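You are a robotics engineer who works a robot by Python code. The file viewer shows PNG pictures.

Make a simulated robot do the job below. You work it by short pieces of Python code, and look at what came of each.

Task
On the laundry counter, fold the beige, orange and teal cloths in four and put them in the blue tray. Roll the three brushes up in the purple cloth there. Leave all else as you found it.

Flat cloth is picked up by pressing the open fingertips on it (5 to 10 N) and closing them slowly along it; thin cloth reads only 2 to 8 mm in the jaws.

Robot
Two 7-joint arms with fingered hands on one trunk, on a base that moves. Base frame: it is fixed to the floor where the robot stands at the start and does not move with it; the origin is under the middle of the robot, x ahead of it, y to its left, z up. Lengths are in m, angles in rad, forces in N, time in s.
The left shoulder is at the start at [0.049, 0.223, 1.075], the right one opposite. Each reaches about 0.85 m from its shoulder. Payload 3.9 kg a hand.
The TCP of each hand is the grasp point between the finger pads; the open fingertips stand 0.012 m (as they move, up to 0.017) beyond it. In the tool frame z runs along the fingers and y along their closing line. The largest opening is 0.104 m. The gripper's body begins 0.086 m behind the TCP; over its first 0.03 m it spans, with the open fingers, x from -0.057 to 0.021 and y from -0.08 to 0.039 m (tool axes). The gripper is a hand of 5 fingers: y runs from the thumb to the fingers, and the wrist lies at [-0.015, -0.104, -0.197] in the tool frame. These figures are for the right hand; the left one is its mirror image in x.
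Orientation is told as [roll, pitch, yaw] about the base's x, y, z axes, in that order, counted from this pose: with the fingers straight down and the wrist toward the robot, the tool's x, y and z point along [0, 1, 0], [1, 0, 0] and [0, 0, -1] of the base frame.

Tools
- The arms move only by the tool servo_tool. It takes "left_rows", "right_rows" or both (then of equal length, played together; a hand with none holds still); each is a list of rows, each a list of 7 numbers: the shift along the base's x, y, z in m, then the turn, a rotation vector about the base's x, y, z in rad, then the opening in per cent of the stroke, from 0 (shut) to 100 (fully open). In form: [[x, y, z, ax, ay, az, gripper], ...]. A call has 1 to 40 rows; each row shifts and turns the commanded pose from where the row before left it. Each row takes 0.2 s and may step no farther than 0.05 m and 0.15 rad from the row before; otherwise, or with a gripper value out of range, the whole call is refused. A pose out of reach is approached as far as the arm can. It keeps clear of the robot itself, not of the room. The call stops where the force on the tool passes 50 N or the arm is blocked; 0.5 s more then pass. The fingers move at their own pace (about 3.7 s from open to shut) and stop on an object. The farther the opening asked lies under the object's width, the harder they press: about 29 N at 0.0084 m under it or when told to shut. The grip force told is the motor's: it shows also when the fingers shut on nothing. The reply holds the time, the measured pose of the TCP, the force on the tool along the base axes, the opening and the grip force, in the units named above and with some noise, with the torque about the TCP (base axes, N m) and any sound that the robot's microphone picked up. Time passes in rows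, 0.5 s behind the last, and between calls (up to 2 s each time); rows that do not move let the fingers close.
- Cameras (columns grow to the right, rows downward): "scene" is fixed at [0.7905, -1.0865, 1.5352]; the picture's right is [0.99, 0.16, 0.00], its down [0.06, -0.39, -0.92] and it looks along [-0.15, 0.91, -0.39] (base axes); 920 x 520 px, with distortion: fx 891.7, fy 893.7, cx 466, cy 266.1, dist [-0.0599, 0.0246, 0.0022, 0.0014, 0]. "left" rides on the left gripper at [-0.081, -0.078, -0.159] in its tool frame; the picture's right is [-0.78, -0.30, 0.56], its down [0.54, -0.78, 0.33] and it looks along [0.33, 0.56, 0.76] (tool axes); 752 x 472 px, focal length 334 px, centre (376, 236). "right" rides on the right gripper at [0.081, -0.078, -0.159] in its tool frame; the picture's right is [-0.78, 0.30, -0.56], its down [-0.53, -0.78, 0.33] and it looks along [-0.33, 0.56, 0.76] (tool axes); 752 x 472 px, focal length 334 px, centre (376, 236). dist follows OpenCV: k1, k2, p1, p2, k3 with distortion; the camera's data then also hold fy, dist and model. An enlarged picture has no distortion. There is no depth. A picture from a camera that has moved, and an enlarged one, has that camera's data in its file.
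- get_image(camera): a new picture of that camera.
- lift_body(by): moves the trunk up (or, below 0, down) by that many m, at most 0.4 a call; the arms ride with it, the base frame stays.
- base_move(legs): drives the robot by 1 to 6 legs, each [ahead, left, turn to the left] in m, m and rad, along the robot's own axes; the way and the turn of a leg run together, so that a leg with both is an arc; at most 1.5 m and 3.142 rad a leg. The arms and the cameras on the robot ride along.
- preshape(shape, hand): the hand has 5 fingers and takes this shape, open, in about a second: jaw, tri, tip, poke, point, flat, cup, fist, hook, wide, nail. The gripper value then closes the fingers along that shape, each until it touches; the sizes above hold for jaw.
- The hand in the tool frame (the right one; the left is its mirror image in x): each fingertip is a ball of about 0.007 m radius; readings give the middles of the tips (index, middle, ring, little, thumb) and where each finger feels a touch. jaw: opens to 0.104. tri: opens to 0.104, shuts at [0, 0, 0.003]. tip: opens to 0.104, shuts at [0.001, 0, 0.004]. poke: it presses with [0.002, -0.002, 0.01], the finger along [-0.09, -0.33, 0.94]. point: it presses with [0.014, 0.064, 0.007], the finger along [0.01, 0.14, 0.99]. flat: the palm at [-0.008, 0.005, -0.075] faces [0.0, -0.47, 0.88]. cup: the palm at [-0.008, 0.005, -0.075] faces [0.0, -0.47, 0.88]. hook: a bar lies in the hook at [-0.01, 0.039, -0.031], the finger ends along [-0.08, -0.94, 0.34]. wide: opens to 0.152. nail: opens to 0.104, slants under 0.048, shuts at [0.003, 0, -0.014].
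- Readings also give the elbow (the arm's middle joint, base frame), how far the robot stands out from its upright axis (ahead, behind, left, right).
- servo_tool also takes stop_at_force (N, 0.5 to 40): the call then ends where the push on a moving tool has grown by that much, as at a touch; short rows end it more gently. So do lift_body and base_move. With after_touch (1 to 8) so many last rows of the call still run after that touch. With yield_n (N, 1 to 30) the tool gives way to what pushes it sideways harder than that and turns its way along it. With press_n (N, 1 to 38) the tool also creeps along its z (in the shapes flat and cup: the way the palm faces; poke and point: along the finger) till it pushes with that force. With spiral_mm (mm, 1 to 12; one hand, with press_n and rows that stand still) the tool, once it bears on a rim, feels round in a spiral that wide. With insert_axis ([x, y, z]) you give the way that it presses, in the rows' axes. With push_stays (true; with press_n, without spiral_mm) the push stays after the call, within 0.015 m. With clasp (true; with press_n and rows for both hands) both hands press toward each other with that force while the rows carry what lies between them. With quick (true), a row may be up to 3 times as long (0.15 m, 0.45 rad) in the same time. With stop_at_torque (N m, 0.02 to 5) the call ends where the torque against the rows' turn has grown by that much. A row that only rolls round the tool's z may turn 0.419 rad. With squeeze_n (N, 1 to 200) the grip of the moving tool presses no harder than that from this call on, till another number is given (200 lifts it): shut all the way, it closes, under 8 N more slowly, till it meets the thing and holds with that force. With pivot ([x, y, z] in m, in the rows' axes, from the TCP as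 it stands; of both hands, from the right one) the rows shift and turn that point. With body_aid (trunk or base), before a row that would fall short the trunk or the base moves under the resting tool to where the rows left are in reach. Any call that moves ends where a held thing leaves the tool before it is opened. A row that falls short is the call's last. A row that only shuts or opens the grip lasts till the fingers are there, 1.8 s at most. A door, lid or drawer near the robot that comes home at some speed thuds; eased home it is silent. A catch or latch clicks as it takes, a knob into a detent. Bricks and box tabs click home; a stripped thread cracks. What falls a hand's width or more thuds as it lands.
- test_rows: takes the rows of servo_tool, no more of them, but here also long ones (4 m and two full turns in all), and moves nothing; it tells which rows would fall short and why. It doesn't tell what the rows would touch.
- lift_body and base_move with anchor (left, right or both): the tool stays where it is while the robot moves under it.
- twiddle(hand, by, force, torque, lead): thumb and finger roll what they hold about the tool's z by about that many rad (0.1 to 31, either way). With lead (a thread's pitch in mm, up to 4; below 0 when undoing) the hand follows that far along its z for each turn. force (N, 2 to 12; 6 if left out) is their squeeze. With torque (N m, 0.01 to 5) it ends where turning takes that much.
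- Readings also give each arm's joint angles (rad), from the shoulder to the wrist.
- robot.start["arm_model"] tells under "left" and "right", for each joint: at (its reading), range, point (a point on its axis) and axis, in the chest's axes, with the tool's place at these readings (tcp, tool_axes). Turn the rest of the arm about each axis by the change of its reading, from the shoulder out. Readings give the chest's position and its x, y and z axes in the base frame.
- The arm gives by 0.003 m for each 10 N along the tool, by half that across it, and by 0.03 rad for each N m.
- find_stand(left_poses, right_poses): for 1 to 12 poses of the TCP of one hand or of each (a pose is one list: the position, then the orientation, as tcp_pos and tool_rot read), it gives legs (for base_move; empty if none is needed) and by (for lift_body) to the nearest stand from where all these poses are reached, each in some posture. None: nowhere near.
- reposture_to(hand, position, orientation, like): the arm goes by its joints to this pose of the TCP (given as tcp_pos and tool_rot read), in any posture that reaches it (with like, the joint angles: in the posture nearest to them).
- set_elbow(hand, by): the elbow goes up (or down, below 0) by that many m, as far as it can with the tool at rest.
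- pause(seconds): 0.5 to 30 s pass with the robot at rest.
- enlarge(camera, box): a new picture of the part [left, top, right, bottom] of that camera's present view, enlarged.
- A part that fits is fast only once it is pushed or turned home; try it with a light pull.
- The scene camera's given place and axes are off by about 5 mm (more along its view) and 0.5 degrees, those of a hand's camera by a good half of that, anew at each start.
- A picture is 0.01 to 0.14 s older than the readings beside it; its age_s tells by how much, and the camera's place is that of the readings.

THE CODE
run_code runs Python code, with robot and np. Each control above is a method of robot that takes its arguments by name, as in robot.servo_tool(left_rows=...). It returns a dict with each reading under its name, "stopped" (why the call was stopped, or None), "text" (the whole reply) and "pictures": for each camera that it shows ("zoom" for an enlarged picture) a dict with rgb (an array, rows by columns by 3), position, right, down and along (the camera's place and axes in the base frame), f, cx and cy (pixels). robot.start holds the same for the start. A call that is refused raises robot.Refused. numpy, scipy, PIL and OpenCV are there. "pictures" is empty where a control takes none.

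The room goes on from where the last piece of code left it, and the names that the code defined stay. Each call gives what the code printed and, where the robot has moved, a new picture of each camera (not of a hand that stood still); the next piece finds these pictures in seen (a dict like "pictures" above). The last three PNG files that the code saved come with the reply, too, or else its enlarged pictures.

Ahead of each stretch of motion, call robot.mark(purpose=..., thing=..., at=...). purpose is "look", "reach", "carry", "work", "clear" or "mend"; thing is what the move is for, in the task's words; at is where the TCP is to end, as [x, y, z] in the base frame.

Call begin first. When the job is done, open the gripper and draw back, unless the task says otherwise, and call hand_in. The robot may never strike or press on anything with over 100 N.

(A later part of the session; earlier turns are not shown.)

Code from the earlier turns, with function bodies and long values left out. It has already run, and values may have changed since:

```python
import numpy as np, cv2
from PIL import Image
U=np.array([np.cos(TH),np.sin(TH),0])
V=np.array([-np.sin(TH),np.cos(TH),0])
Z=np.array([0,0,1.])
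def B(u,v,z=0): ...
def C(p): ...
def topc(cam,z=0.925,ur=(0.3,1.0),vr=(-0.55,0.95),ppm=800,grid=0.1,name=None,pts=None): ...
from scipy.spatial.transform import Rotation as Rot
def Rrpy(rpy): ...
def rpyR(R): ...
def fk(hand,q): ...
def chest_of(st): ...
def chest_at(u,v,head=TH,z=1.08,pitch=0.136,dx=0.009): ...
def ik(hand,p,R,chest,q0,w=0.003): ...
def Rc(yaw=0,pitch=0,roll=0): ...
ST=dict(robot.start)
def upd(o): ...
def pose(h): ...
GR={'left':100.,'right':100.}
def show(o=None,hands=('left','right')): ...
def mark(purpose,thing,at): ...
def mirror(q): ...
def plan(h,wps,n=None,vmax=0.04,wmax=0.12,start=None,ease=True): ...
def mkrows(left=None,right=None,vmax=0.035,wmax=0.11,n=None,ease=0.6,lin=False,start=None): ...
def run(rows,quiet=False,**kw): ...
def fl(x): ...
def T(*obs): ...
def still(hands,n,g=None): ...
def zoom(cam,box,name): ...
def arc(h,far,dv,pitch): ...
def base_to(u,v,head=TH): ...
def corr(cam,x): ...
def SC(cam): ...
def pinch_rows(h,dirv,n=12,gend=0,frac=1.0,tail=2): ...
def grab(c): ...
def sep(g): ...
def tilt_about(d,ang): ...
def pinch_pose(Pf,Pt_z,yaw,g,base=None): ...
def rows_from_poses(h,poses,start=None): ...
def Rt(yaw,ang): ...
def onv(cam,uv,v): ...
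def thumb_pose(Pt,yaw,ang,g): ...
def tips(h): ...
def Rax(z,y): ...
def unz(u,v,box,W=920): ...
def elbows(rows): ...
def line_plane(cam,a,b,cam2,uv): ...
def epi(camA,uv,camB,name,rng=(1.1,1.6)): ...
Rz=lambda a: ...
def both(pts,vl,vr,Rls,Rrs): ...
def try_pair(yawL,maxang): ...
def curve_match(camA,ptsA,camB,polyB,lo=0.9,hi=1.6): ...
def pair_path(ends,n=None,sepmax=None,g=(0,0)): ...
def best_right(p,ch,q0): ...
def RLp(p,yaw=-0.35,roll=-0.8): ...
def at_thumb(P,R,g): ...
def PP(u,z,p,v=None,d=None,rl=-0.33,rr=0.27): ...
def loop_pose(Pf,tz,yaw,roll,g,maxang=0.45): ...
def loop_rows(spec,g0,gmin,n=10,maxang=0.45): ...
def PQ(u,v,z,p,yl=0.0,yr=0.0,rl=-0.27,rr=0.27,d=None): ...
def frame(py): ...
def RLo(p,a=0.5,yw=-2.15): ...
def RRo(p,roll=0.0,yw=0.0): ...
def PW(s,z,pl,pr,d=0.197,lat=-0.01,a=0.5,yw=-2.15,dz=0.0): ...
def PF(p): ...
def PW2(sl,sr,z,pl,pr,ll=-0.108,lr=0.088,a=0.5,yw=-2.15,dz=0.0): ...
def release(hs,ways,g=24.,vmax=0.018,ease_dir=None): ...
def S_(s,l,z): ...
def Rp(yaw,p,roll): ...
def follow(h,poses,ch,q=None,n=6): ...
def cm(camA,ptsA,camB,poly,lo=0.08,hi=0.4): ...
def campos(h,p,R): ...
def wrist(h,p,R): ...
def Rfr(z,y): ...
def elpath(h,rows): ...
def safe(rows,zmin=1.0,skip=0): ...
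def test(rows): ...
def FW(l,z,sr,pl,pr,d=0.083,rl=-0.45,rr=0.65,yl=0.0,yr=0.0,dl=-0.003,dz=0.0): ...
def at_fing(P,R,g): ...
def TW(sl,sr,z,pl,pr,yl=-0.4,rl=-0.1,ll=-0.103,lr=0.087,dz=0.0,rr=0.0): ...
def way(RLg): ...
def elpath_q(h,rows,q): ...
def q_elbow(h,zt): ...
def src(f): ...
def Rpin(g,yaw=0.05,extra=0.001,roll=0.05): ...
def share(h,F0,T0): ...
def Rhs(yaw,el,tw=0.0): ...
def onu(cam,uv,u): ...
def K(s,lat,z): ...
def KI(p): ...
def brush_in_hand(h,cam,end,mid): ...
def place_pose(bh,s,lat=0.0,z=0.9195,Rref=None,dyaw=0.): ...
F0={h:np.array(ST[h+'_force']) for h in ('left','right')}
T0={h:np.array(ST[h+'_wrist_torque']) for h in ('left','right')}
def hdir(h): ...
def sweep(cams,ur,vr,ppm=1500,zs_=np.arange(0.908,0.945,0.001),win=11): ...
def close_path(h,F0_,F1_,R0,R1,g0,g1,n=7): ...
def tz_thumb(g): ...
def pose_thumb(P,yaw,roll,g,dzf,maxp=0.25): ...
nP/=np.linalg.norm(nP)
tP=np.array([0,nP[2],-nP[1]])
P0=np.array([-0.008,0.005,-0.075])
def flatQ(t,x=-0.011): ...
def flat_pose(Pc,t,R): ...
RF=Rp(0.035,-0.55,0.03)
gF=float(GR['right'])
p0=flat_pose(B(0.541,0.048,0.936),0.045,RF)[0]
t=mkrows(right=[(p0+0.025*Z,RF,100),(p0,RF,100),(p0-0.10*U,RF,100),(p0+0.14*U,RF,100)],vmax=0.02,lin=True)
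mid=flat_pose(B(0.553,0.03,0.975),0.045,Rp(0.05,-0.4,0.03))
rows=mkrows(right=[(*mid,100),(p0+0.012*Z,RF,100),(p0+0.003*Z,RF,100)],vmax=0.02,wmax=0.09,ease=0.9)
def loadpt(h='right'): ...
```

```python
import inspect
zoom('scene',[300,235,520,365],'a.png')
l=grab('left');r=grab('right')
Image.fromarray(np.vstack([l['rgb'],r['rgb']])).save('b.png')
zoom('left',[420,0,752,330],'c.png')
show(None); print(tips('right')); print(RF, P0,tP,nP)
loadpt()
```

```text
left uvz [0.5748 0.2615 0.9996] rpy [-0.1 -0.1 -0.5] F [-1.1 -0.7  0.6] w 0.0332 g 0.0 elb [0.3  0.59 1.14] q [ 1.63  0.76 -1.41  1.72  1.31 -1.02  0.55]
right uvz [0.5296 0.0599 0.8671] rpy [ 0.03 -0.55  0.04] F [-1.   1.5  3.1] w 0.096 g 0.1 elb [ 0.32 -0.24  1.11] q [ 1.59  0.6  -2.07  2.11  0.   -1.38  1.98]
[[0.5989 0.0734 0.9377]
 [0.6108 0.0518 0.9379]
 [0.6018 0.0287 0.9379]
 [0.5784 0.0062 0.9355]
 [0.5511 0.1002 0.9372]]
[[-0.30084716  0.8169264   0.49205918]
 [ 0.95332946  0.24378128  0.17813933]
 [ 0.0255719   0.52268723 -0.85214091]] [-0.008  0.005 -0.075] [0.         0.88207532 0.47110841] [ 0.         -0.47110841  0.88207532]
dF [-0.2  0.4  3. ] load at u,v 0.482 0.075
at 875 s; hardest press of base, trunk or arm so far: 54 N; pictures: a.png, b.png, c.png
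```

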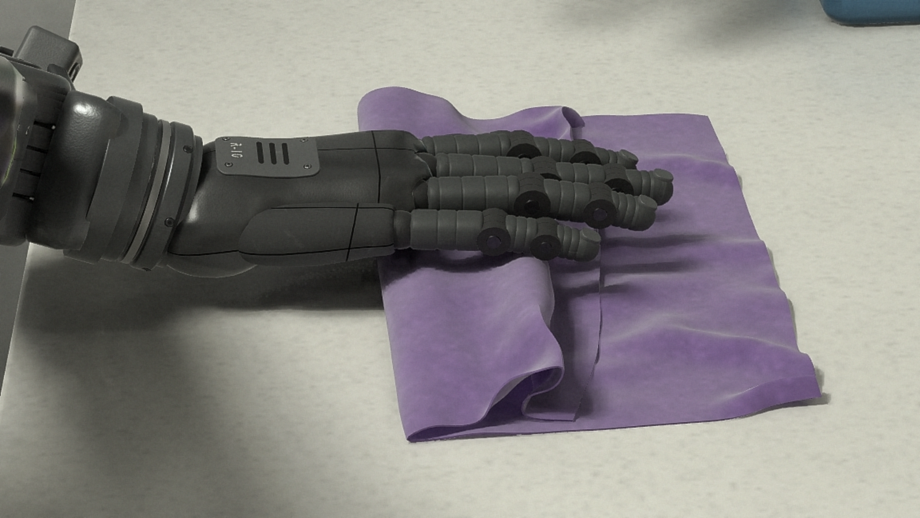

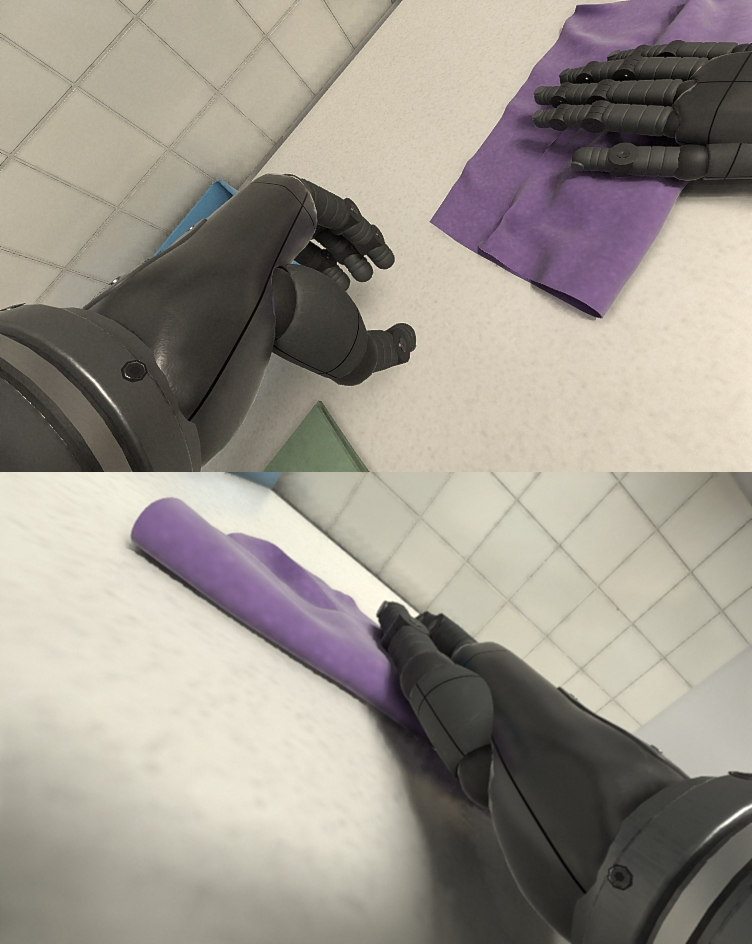

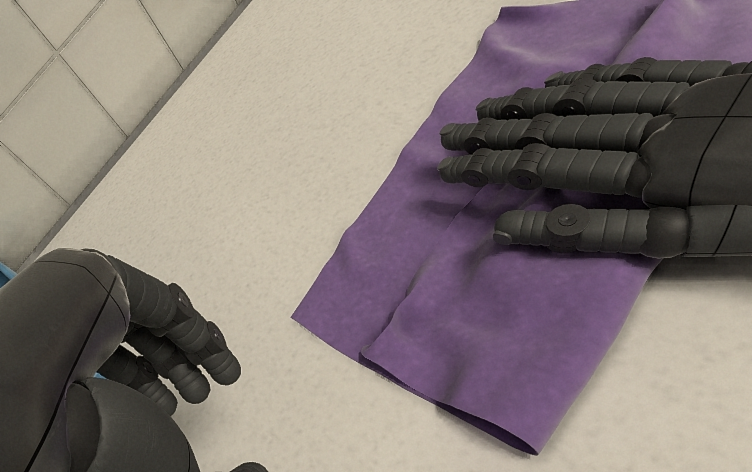

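```python
d=np.cos(0.035)*U+np.sin(0.035)*V
p,R=pose('right')
mark('work','purple cloth with the three brushes',p-0.045*d)
rows={'right_rows':[[*(-0.005*d),0,0,0,100]]*9}
print(safe(rows,1.06))
o=run(rows,press_n=4)
loadpt();print(tips('right'))
zoom('scene',[280,235,500,365],'a.png')
zoom('left',[420,0,752,330],'c.png')
```

```text
9 rows: every row is in reach
right_rows lowest elbow 1.104 end [ 0.32 -0.25  1.1 ]
True
t 877.2 stopped: None []
right uvz [0.4855 0.0587 0.8646] rpy [ 0.03 -0.55  0.04] F [0.7 1.2 4.9] w 0.096 g 0.2 elb [ 0.32 -0.25  1.1 ] q [ 1.53  0.62 -2.07  2.24 -0.06 -1.52  1.98]
  >> right joints allow a turn about the tool's z of: [0.698, -1.571] | hardest press of base, trunk or arm so far: 54 N | stops so far: 3
dF [1.5 0.  4.8] load at u,v 0.484 0.091
[[0.5547 0.072  0.9354]
 [0.5665 0.0503 0.9356]
 [0.5574 0.0272 0.9355]
 [0.534  0.0047 0.933 ]
 [0.5061 0.0989 0.9364]]
at 877 s; hardest press of base, trunk or arm so far: 54 N; pictures: scene, right, a.png, c.png
```

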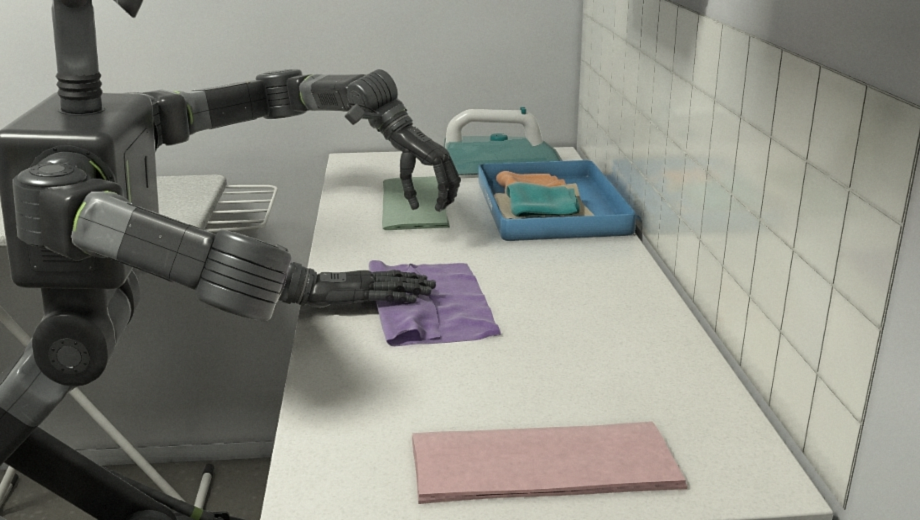

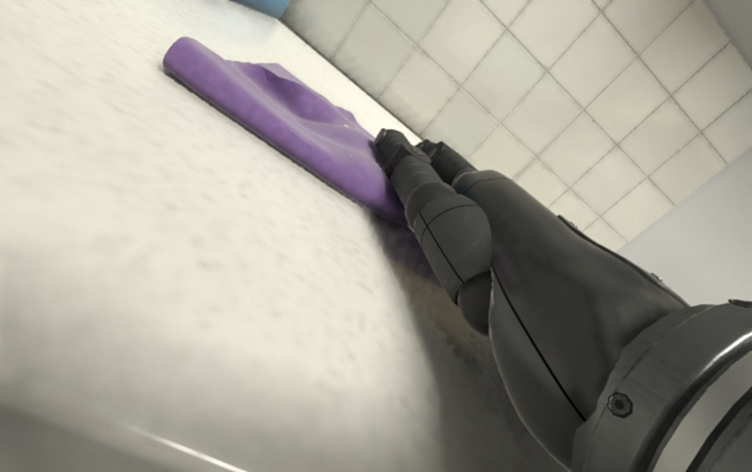

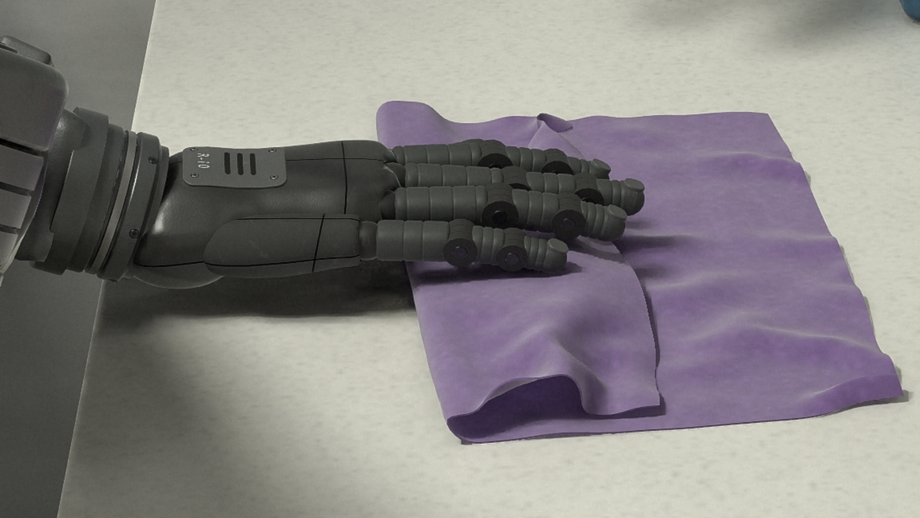

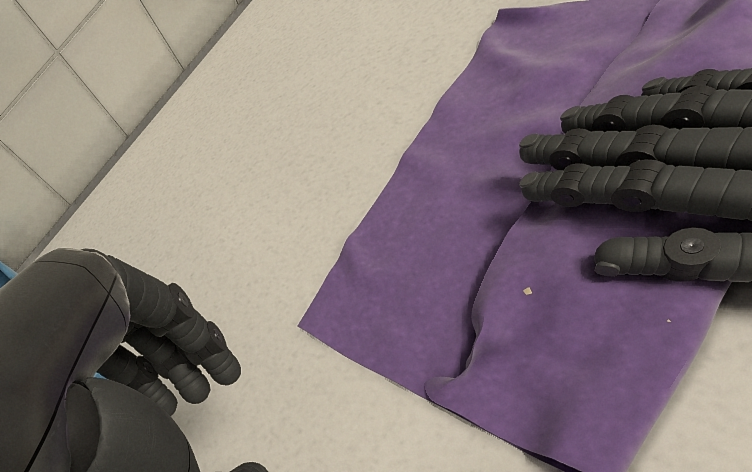

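```python
zs=SC(zoom('scene',[330,235,520,365],'a.png'))
zl=zoom('left',[420,0,752,400],'c.png')
a=topc(zs,0.92,(0.42,0.70),(-0.13,0.23),2000,0.02)
b=topc(zl,0.92,(0.42,0.70),(-0.13,0.23),2000,0.02)
Image.fromarray(np.hstack([a,b])).save('b.png')
```

```text
at 877 s; hardest press of base, trunk or arm so far: 54 N; pictures: a.png, c.png, b.png
```

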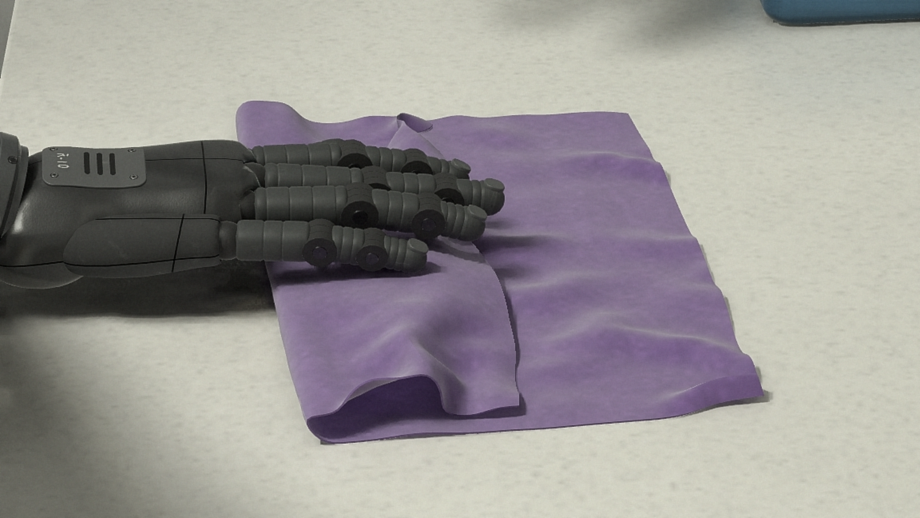

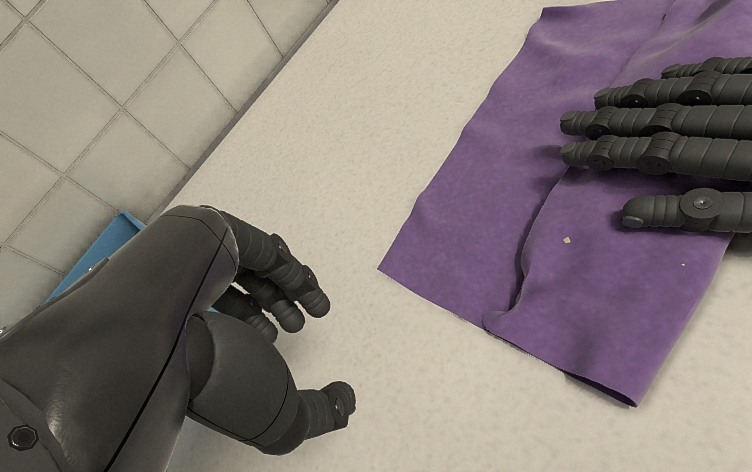

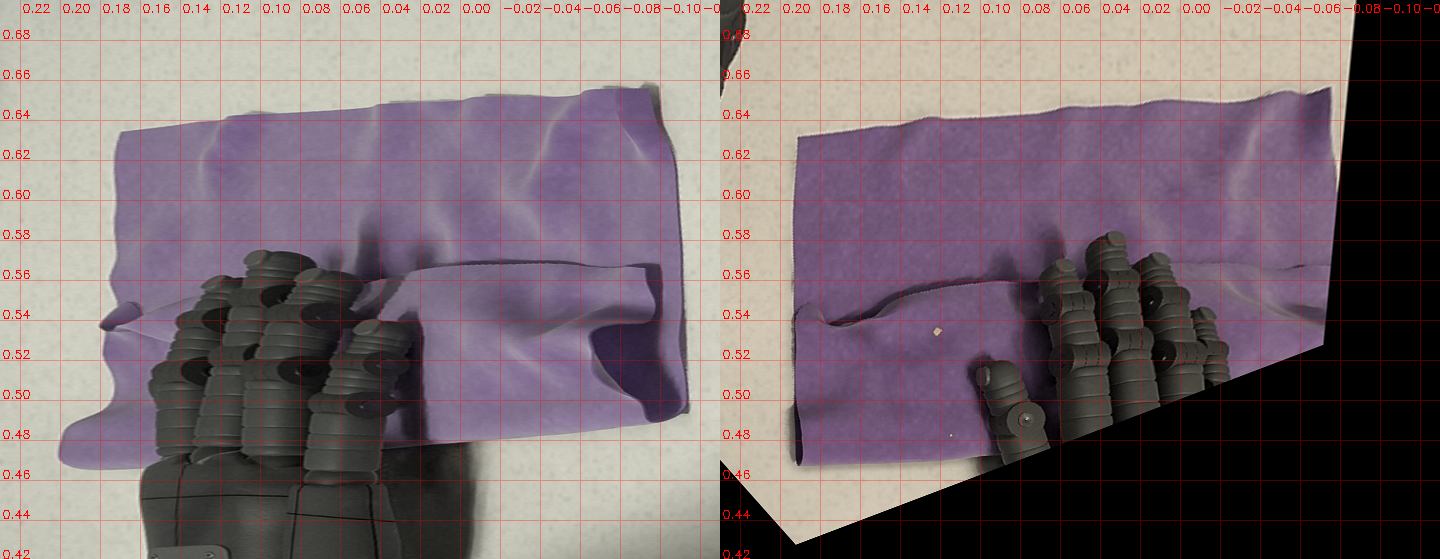

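```python
p,R=pose('right')
mark('work','purple cloth with the three brushes',p+0.036*d)
rows={'right_rows':[[*(0.0045*d),0,0,0,100]]*8}
o=run(rows,press_n=3.5)
loadpt();print(tips('right'))
def views(zz=0.92):
    global zs,zl
    zs=SC(zoom('scene',[330,235,520,365],'a.png'))
    zl=zoom('left',[420,0,752,400],'c.png')
    a=topc(zs,zz,(0.42,0.72),(-0.13,0.23),2000,0.02)
    b=topc(zl,zz,(0.42,0.72),(-0.13,0.23),2000,0.02)
    Image.fromarray(np.hstack([a,b])).save('b.png')
views()
```

```text
t 879.5 stopped: None []
right uvz [0.5209 0.0597 0.8653] rpy [ 0.03 -0.55  0.04] F [-1.8  1.2  3. ] w 0.096 g 0.0 elb [ 0.32 -0.25  1.1 ] q [ 1.55  0.62 -2.04  2.13 -0.02 -1.41  1.95]
  >> right joints allow a turn about the tool's z of: [1.396, -6.109] | hardest press of base, trunk or arm so far: 54 N | stops so far: 3
dF [-1.   0.1  2.9] load at u,v 0.493 0.084
[[0.5902 0.0733 0.9359]
 [0.6021 0.0516 0.9361]
 [0.593  0.0286 0.9362]
 [0.5696 0.006  0.9338]
 [0.5434 0.0996 0.9358]]
at 880 s; hardest press of base, trunk or arm so far: 54 N; pictures: scene, right, a.png, c.png, b.png
```

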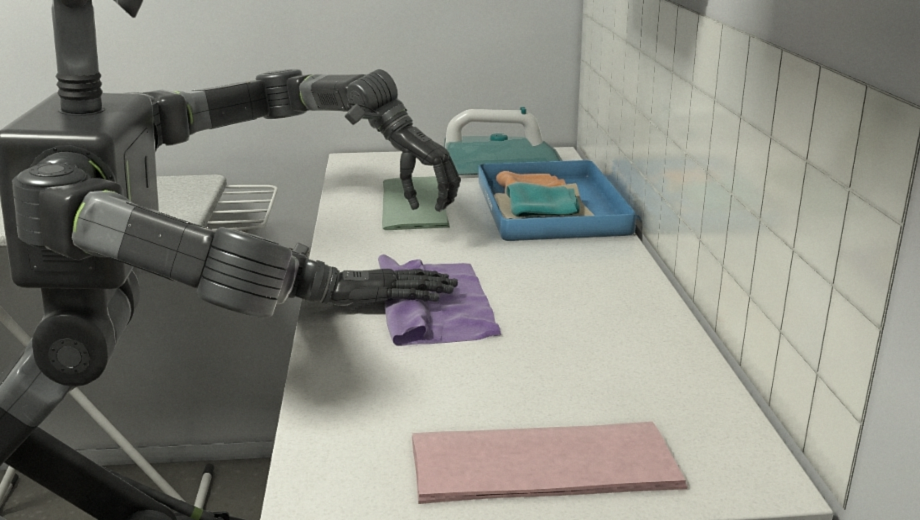

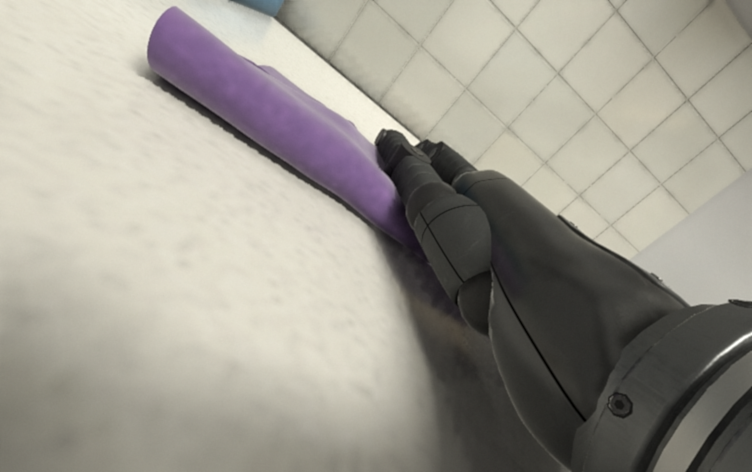

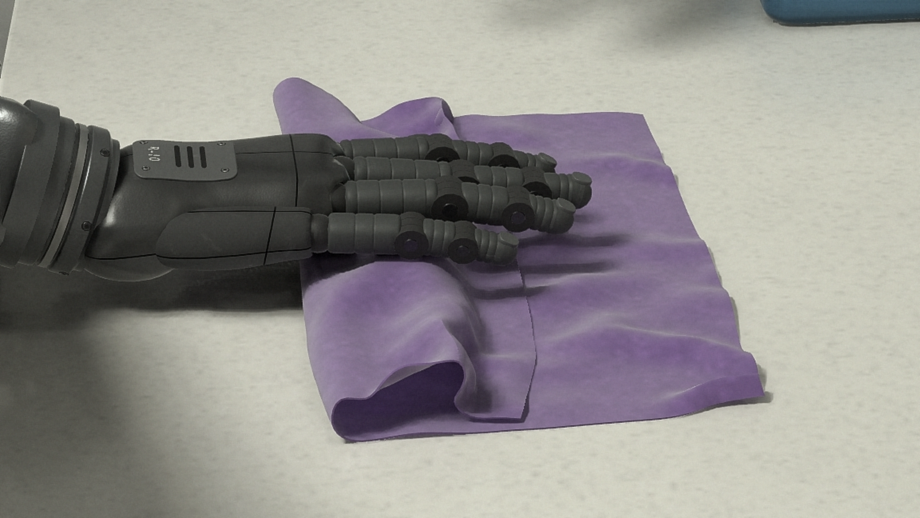

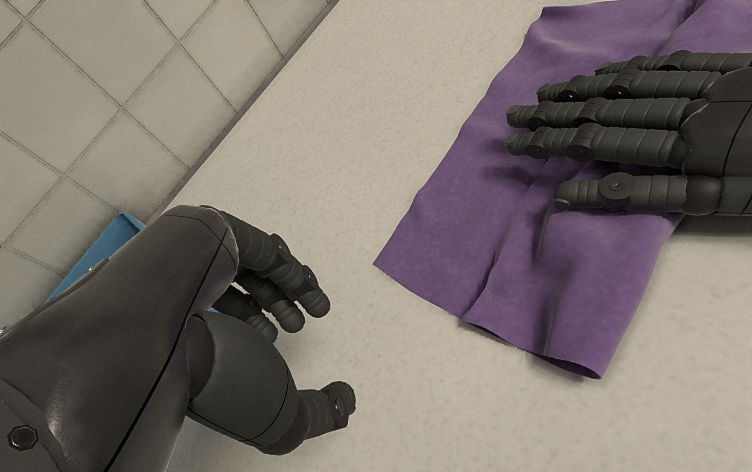

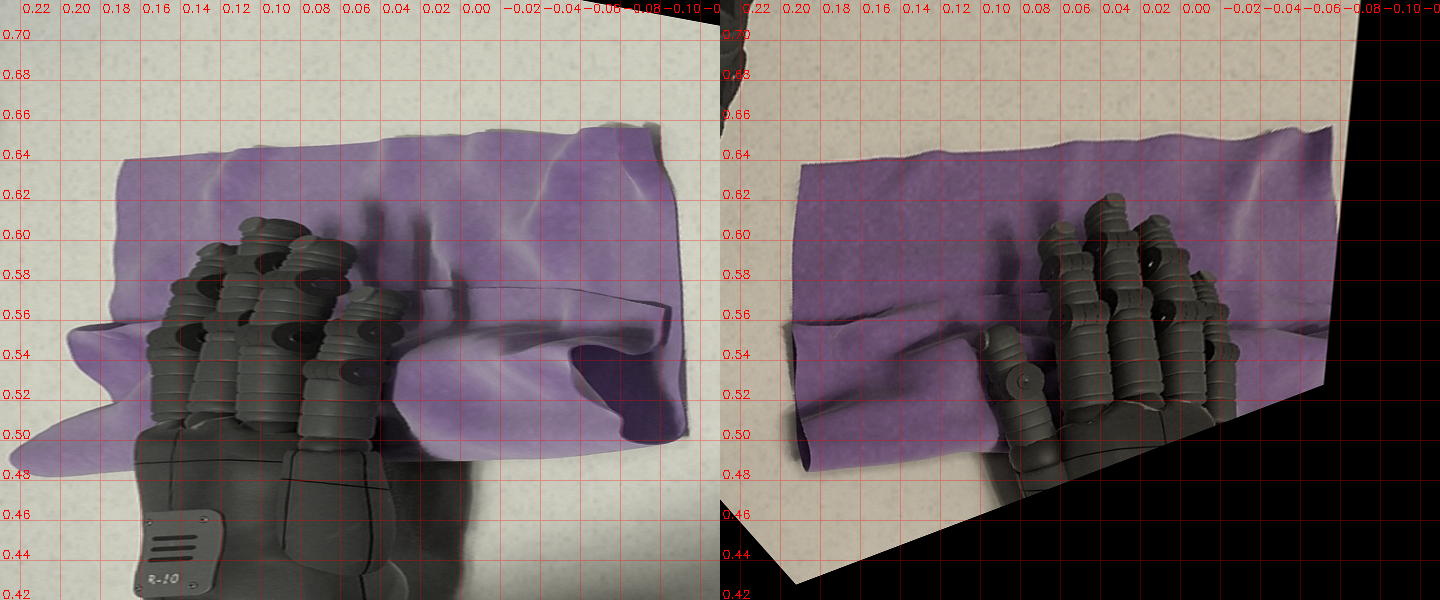

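```python
p,R=pose('right')
yaw=0.055;d=np.cos(yaw)*U+np.sin(yaw)*V;ax=np.cross(Z,d)
piv=B(0.537,0.05,0.929)
def stroke_rows(p,R,piv,rv,nrot,dist,n,dz=0):
    rows=[];pp=p.copy()
    for i in range(nrot):
        Q=Rot.from_rotvec(rv*(i+1)/nrot).as_matrix();q=piv+Q@(p-piv)
        rows.append([*(q-pp),*(rv/nrot),100]);pp=q
    for i in range(n): rows.append([*((dist*d+dz*Z)/n),0,0,0,100])
    return {'right_rows':rows}
rows=stroke_rows(p,R,piv,0.12*ax+0.02*d,3,-0.05,10,0.003)
print(safe(rows,1.06))
mark('work','purple cloth with the three brushes',p+np.sum(np.array(rows['right_rows'])[:,:3],0))
o=run(rows,press_n=3.5)
loadpt();print(tips('right'))
views()
```

```text
13 rows: every row is in reach
right_rows lowest elbow 1.105 end [ 0.32 -0.26  1.11]
True
t 882.6 stopped: None []
right uvz [0.4631 0.0584 0.8651] rpy [ 0.04 -0.43  0.02] F [0.2 1.1 3.3] w 0.096 g 0.2 elb [ 0.31 -0.26  1.1 ] q [ 1.52  0.65 -2.    2.3   0.09 -1.51  1.92]
  >> right joints allow a turn about the tool's z of: [1.222, -1.396] | hardest press of base, trunk or arm so far: 54 N | stops so far: 3
dF [ 0.9 -0.   3.2] load at u,v 0.466 0.033
[[0.5403 0.0705 0.9272]
 [0.5519 0.0488 0.9258]
 [0.5427 0.0258 0.9266]
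 [0.5192 0.0033 0.9276]
 [0.4924 0.0967 0.9331]]
at 883 s; hardest press of base, trunk or arm so far: 54 N; pictures: scene, right, a.png, c.png, b.png
```

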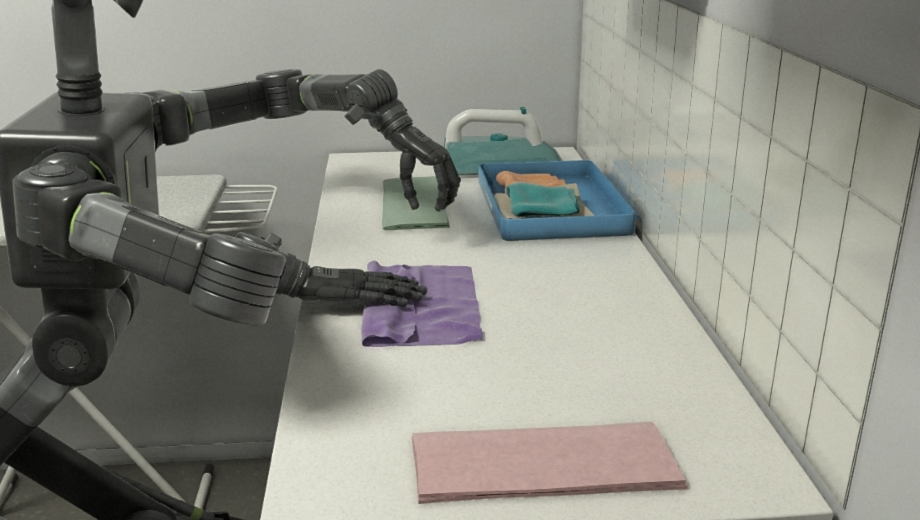

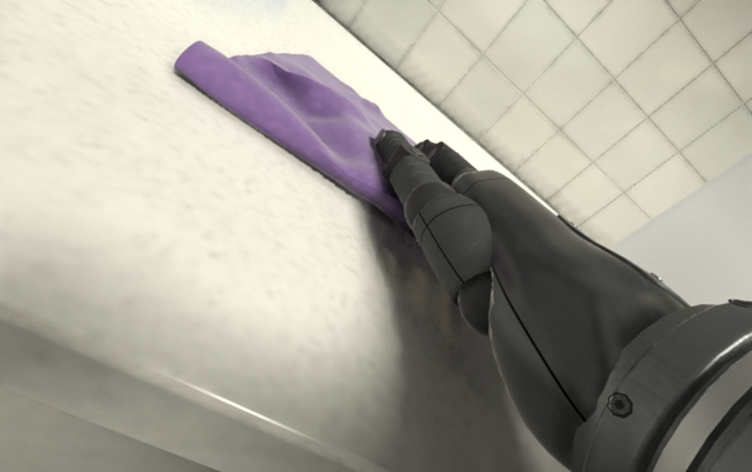

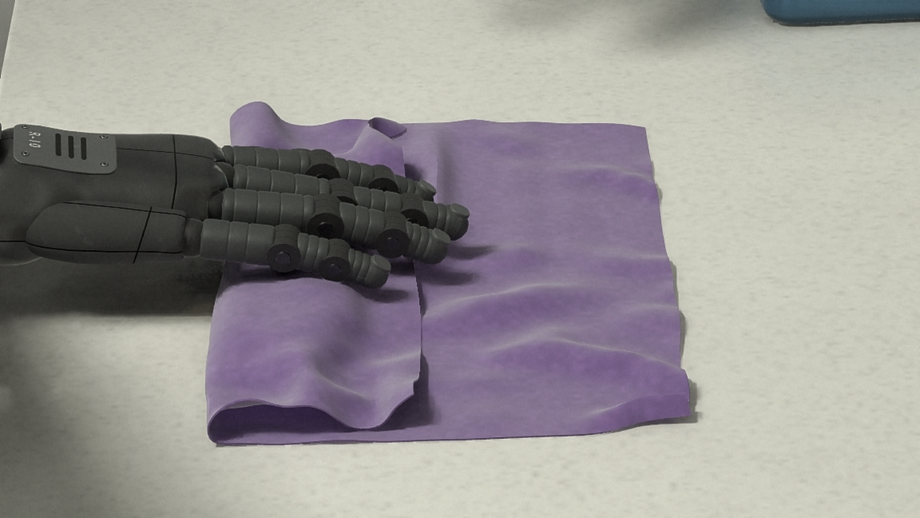

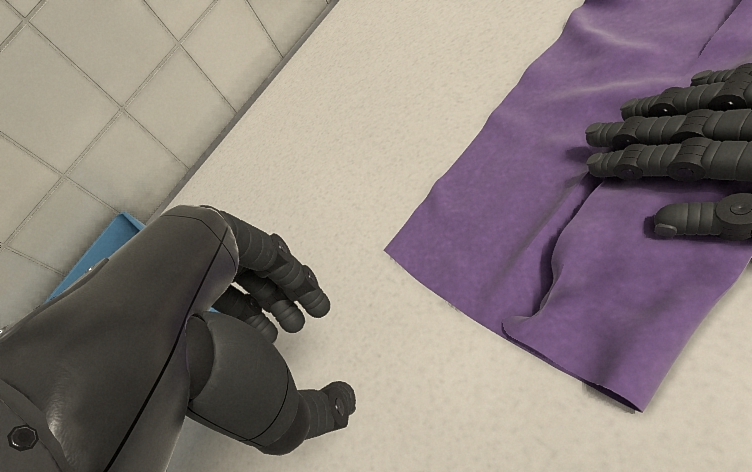

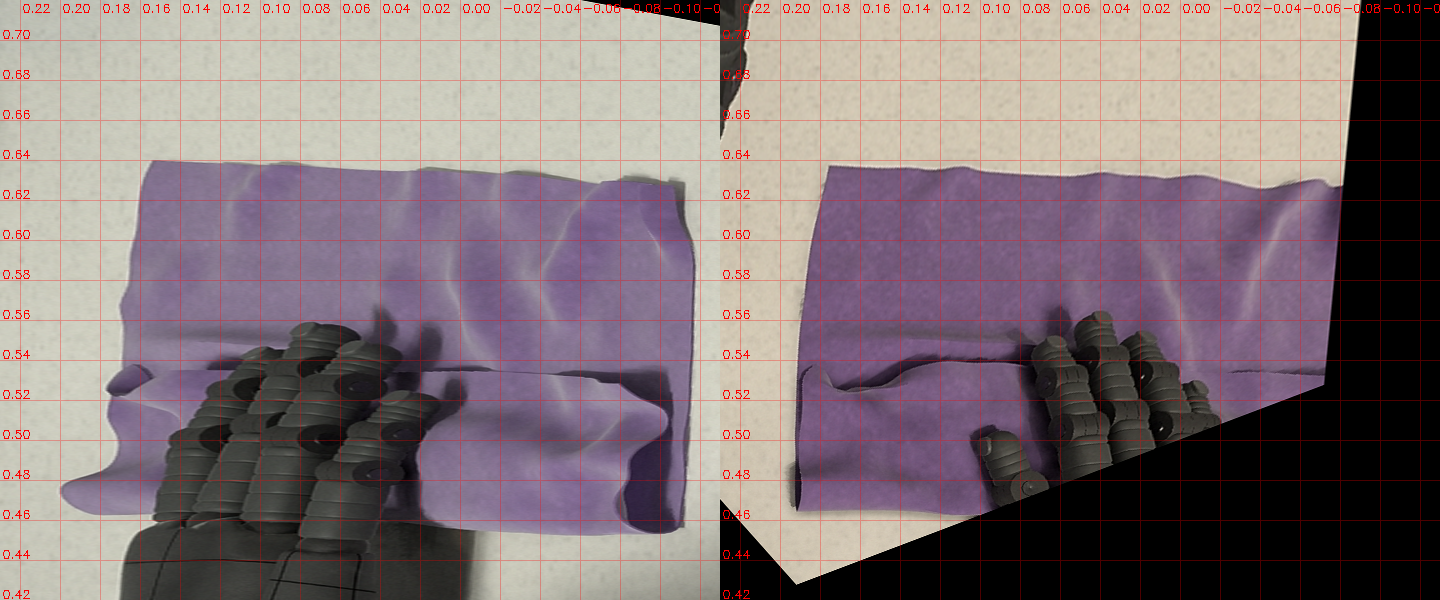

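```python
import os,glob
fs=sorted(glob.glob('*.png'),key=os.path.getmtime);print(fs, os.getcwd())
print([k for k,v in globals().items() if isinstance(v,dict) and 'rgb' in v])
```

```text
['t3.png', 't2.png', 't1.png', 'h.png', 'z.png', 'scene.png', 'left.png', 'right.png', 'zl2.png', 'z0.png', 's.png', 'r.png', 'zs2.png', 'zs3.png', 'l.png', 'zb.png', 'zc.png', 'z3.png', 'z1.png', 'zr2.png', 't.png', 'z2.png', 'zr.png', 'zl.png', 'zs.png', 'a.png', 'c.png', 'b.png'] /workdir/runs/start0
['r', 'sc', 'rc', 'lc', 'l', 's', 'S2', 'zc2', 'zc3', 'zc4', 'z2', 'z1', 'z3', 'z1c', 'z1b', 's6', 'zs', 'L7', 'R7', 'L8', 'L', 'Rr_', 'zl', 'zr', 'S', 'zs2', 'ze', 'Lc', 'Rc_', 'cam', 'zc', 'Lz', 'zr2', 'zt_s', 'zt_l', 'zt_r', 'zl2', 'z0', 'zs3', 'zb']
at 883 s; hardest press of base, trunk or arm so far: 54 N; pictures: none, as the robot has not moved
```

```python
names=['rc','lc','S2','zc2','zc3','zc4','z2','z1','z3','z1c','z1b','s6','L7','R7','L8','L','Rr_','zr','S','zs2','ze','Lc','Rc_','cam','zc','Lz','zr2','zt_s','zt_l','zt_r','zl2','z0','zs3','zb']
W=Image.new('RGB',(6*300,6*190))
from PIL import ImageDraw
for i,n in enumerate(names):
    im=Image.fromarray(globals()[n]['rgb']).resize((300,190));ImageDraw.Draw(im).text((3,3),n,fill=(255,0,0));W.paste(im,((i%6)*300,(i//6)*190))
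W.save('t.png')
```

```text
at 883 s; hardest press of base, trunk or arm so far: 54 N; pictures: t.png
```

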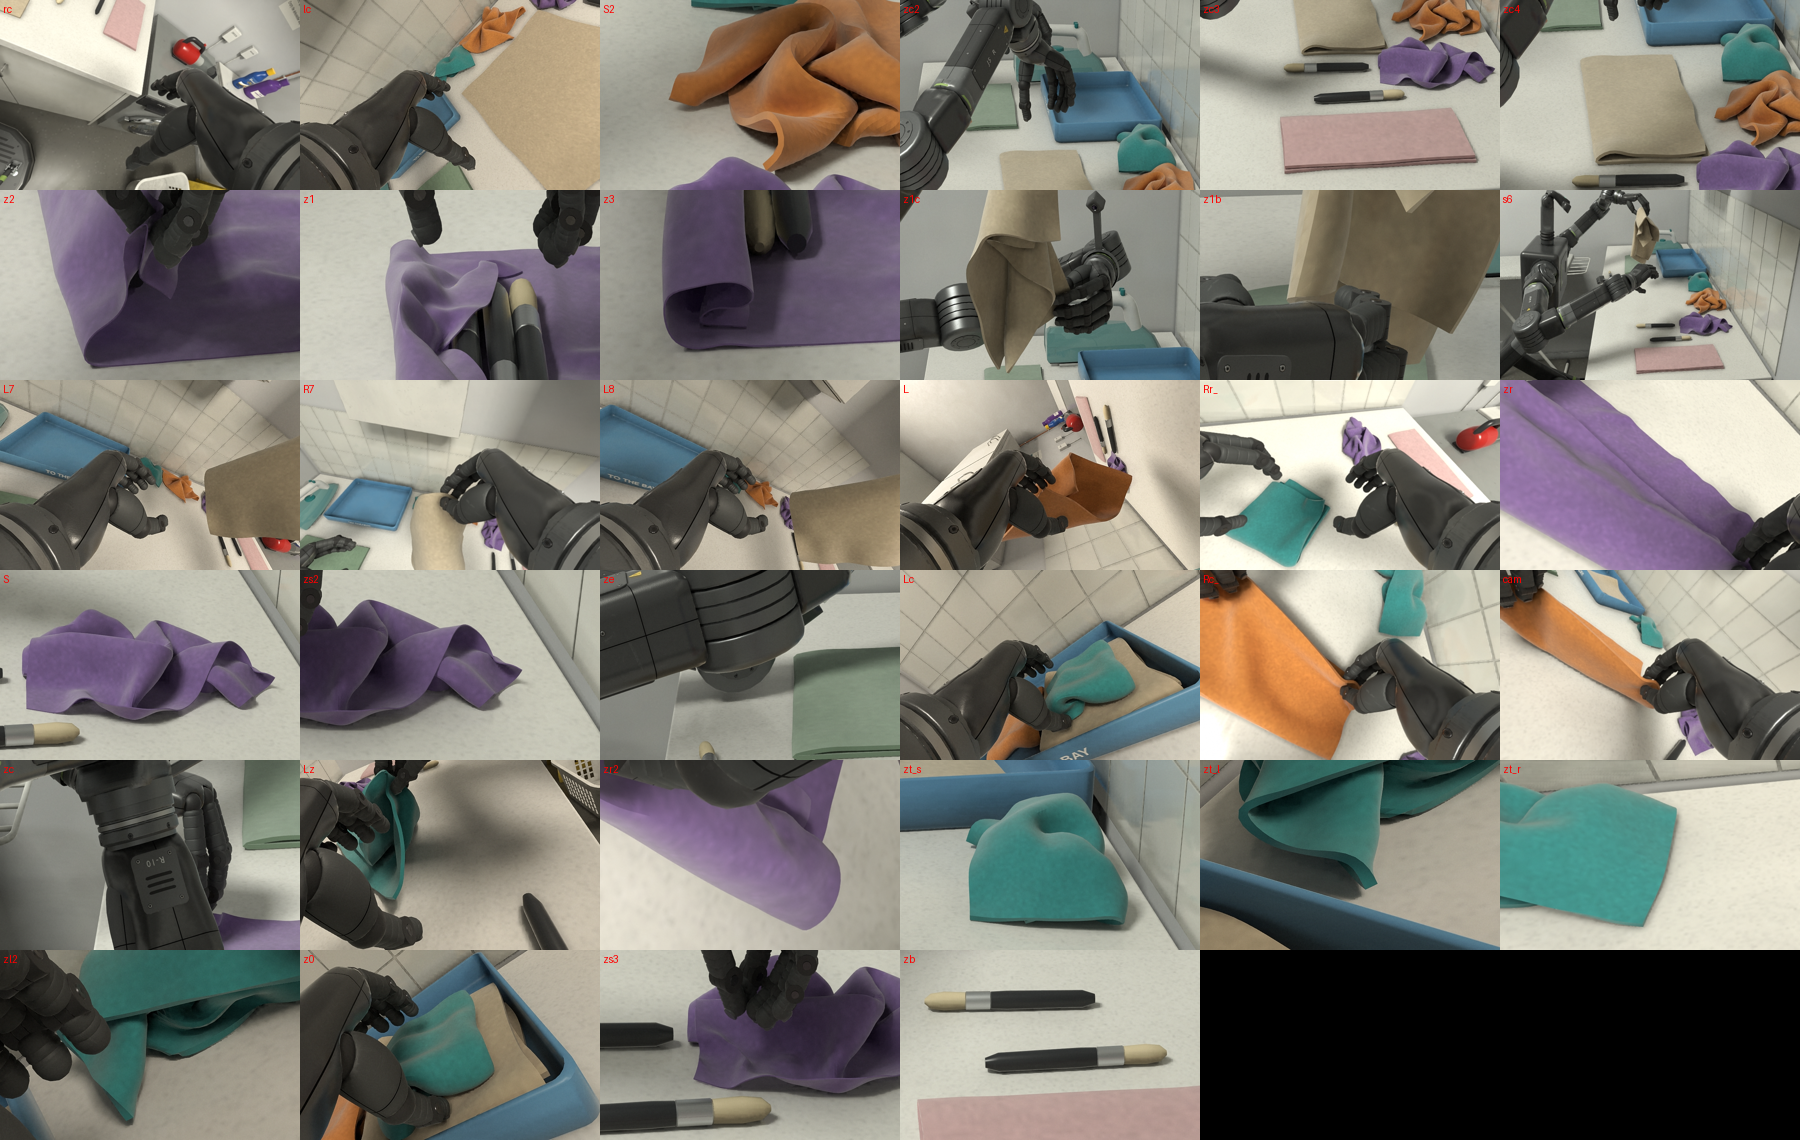

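```python
p,R=pose('right')
yaw=0.0;d=np.cos(yaw)*U+np.sin(yaw)*V;ax=np.cross(Z,d)
def stroke2(p,R,piv,rv,dist,n,dz=0,dv=0):
    rows=[];pp=p.copy()
    for i in range(n):
        s=(i+1)/n
        Q=Rot.from_rotvec(rv*s).as_matrix();q=piv+Q@(p-piv)+s*(dist*d+dz*Z+dv*ax)
        rows.append([*(q-pp),*(rv/n),100]);pp=q
    return {'right_rows':rows}
rows=stroke2(p,R,B(0.50,0.045,0.928),-0.05*ax,-0.036,9,0.003)
print(safe(rows,1.06))
mark('work','purple cloth with the three brushes',p+np.sum(np.array(rows['right_rows'])[:,:3],0))
o=run(rows,press_n=3.0)
loadpt();print(tips('right'))
def views(zz=0.92,sb=[310,235,500,365],lb=[420,0,752,400],ur=(0.40,0.70)):
    global zs,zl
    zs=SC(zoom('scene',sb,'a.png'))
    zl=zoom('left',lb,'c.png')
    a=topc(zs,zz,ur,(-0.13,0.23),2000,0.02)
    b=topc(zl,zz,ur,(-0.13,0.23),2000,0.02)
    Image.fromarray(np.hstack([a,b])).save('b.png')
views()
```

```text
9 rows: every row is in reach
right_rows lowest elbow 1.082 end [ 0.32 -0.25  1.08]
True
t 885.4 stopped: None []
right uvz [0.431  0.0589 0.864 ] rpy [ 0.04 -0.48  0.03] F [0.2 1.  1.9] w 0.096 g 0.0 elb [ 0.31 -0.25  1.08] q [ 1.46  0.64 -2.03  2.39 -0.04 -1.65  1.94]
  >> right joints allow a turn about the tool's z of: [0.524, -1.571] | hardest press of base, trunk or arm so far: 54 N | stops so far: 3
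dF [ 0.9 -0.1  1.8] load at u,v 0.464 0.008
[[0.5042 0.0722 0.9305]
 [0.5169 0.0499 0.9289]
 [0.5078 0.0269 0.9294]
 [0.4849 0.0043 0.9285]
 [0.4591 0.0977 0.9337]]
at 885 s; hardest press of base, trunk or arm so far: 54 N; pictures: scene, right, a.png, c.png, b.png
```

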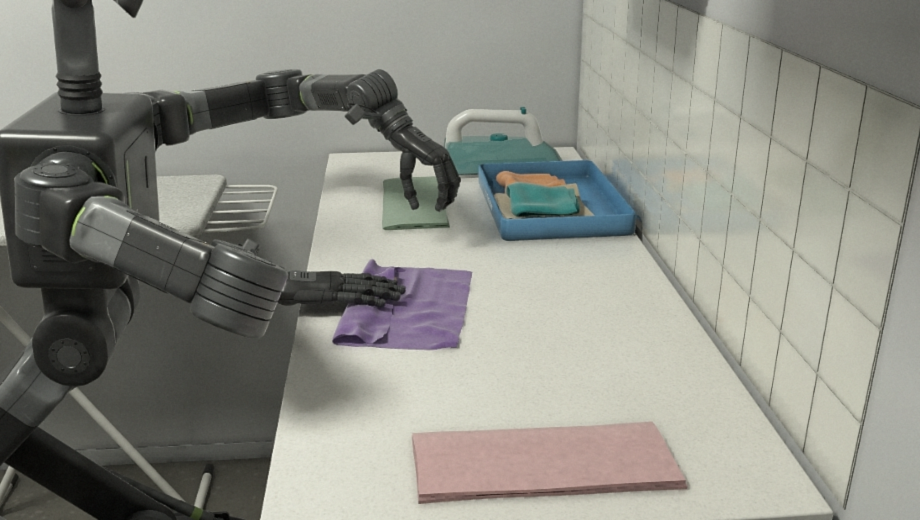

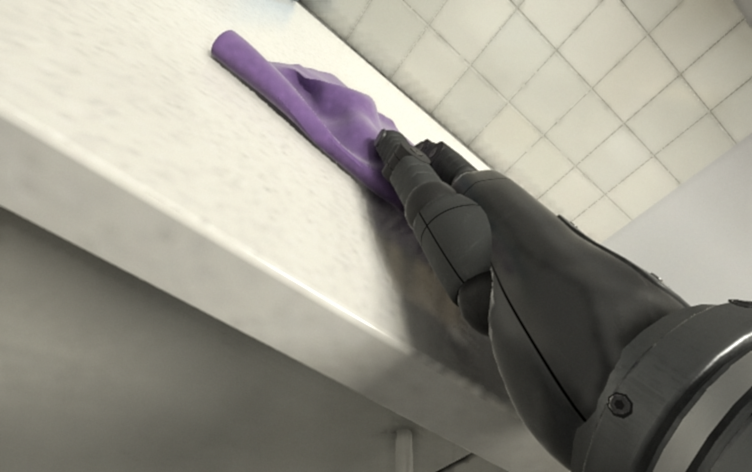

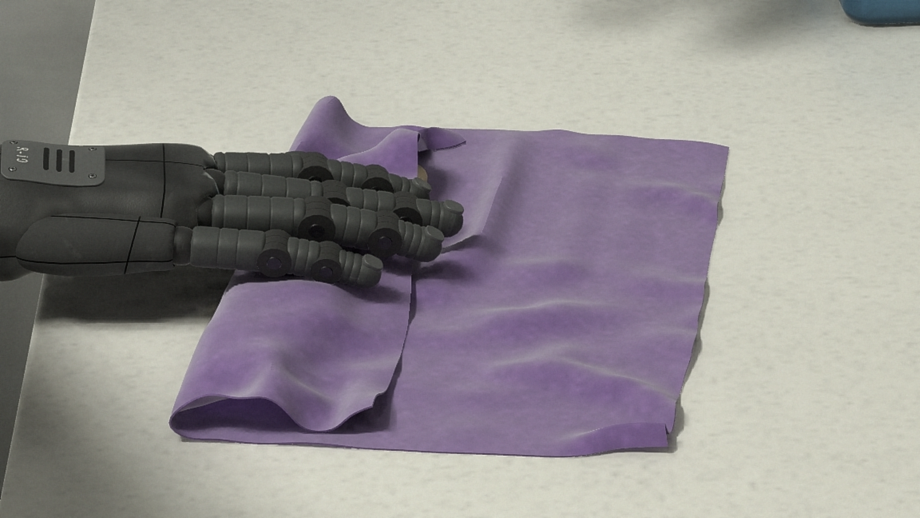

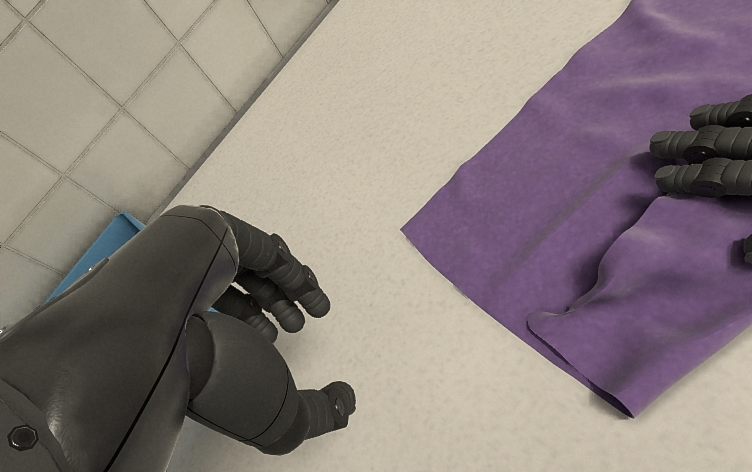

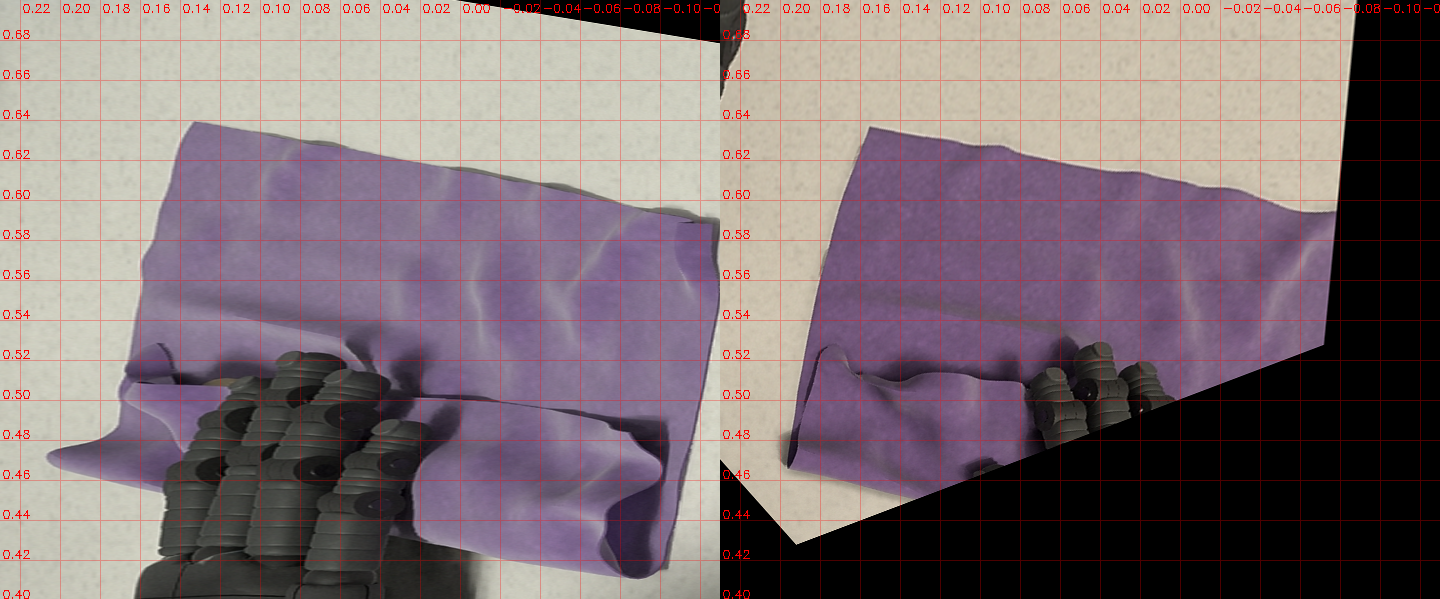

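```python
z1=SC(zoom('scene',[325,285,425,355],'a.png'))
z2=SC(zoom('scene',[345,250,445,306],'b.png'))
z3=zoom('right',[180,10,440,230],'c.png')
```

```text
at 885 s; hardest press of base, trunk or arm so far: 54 N; pictures: a.png, b.png, c.png
```

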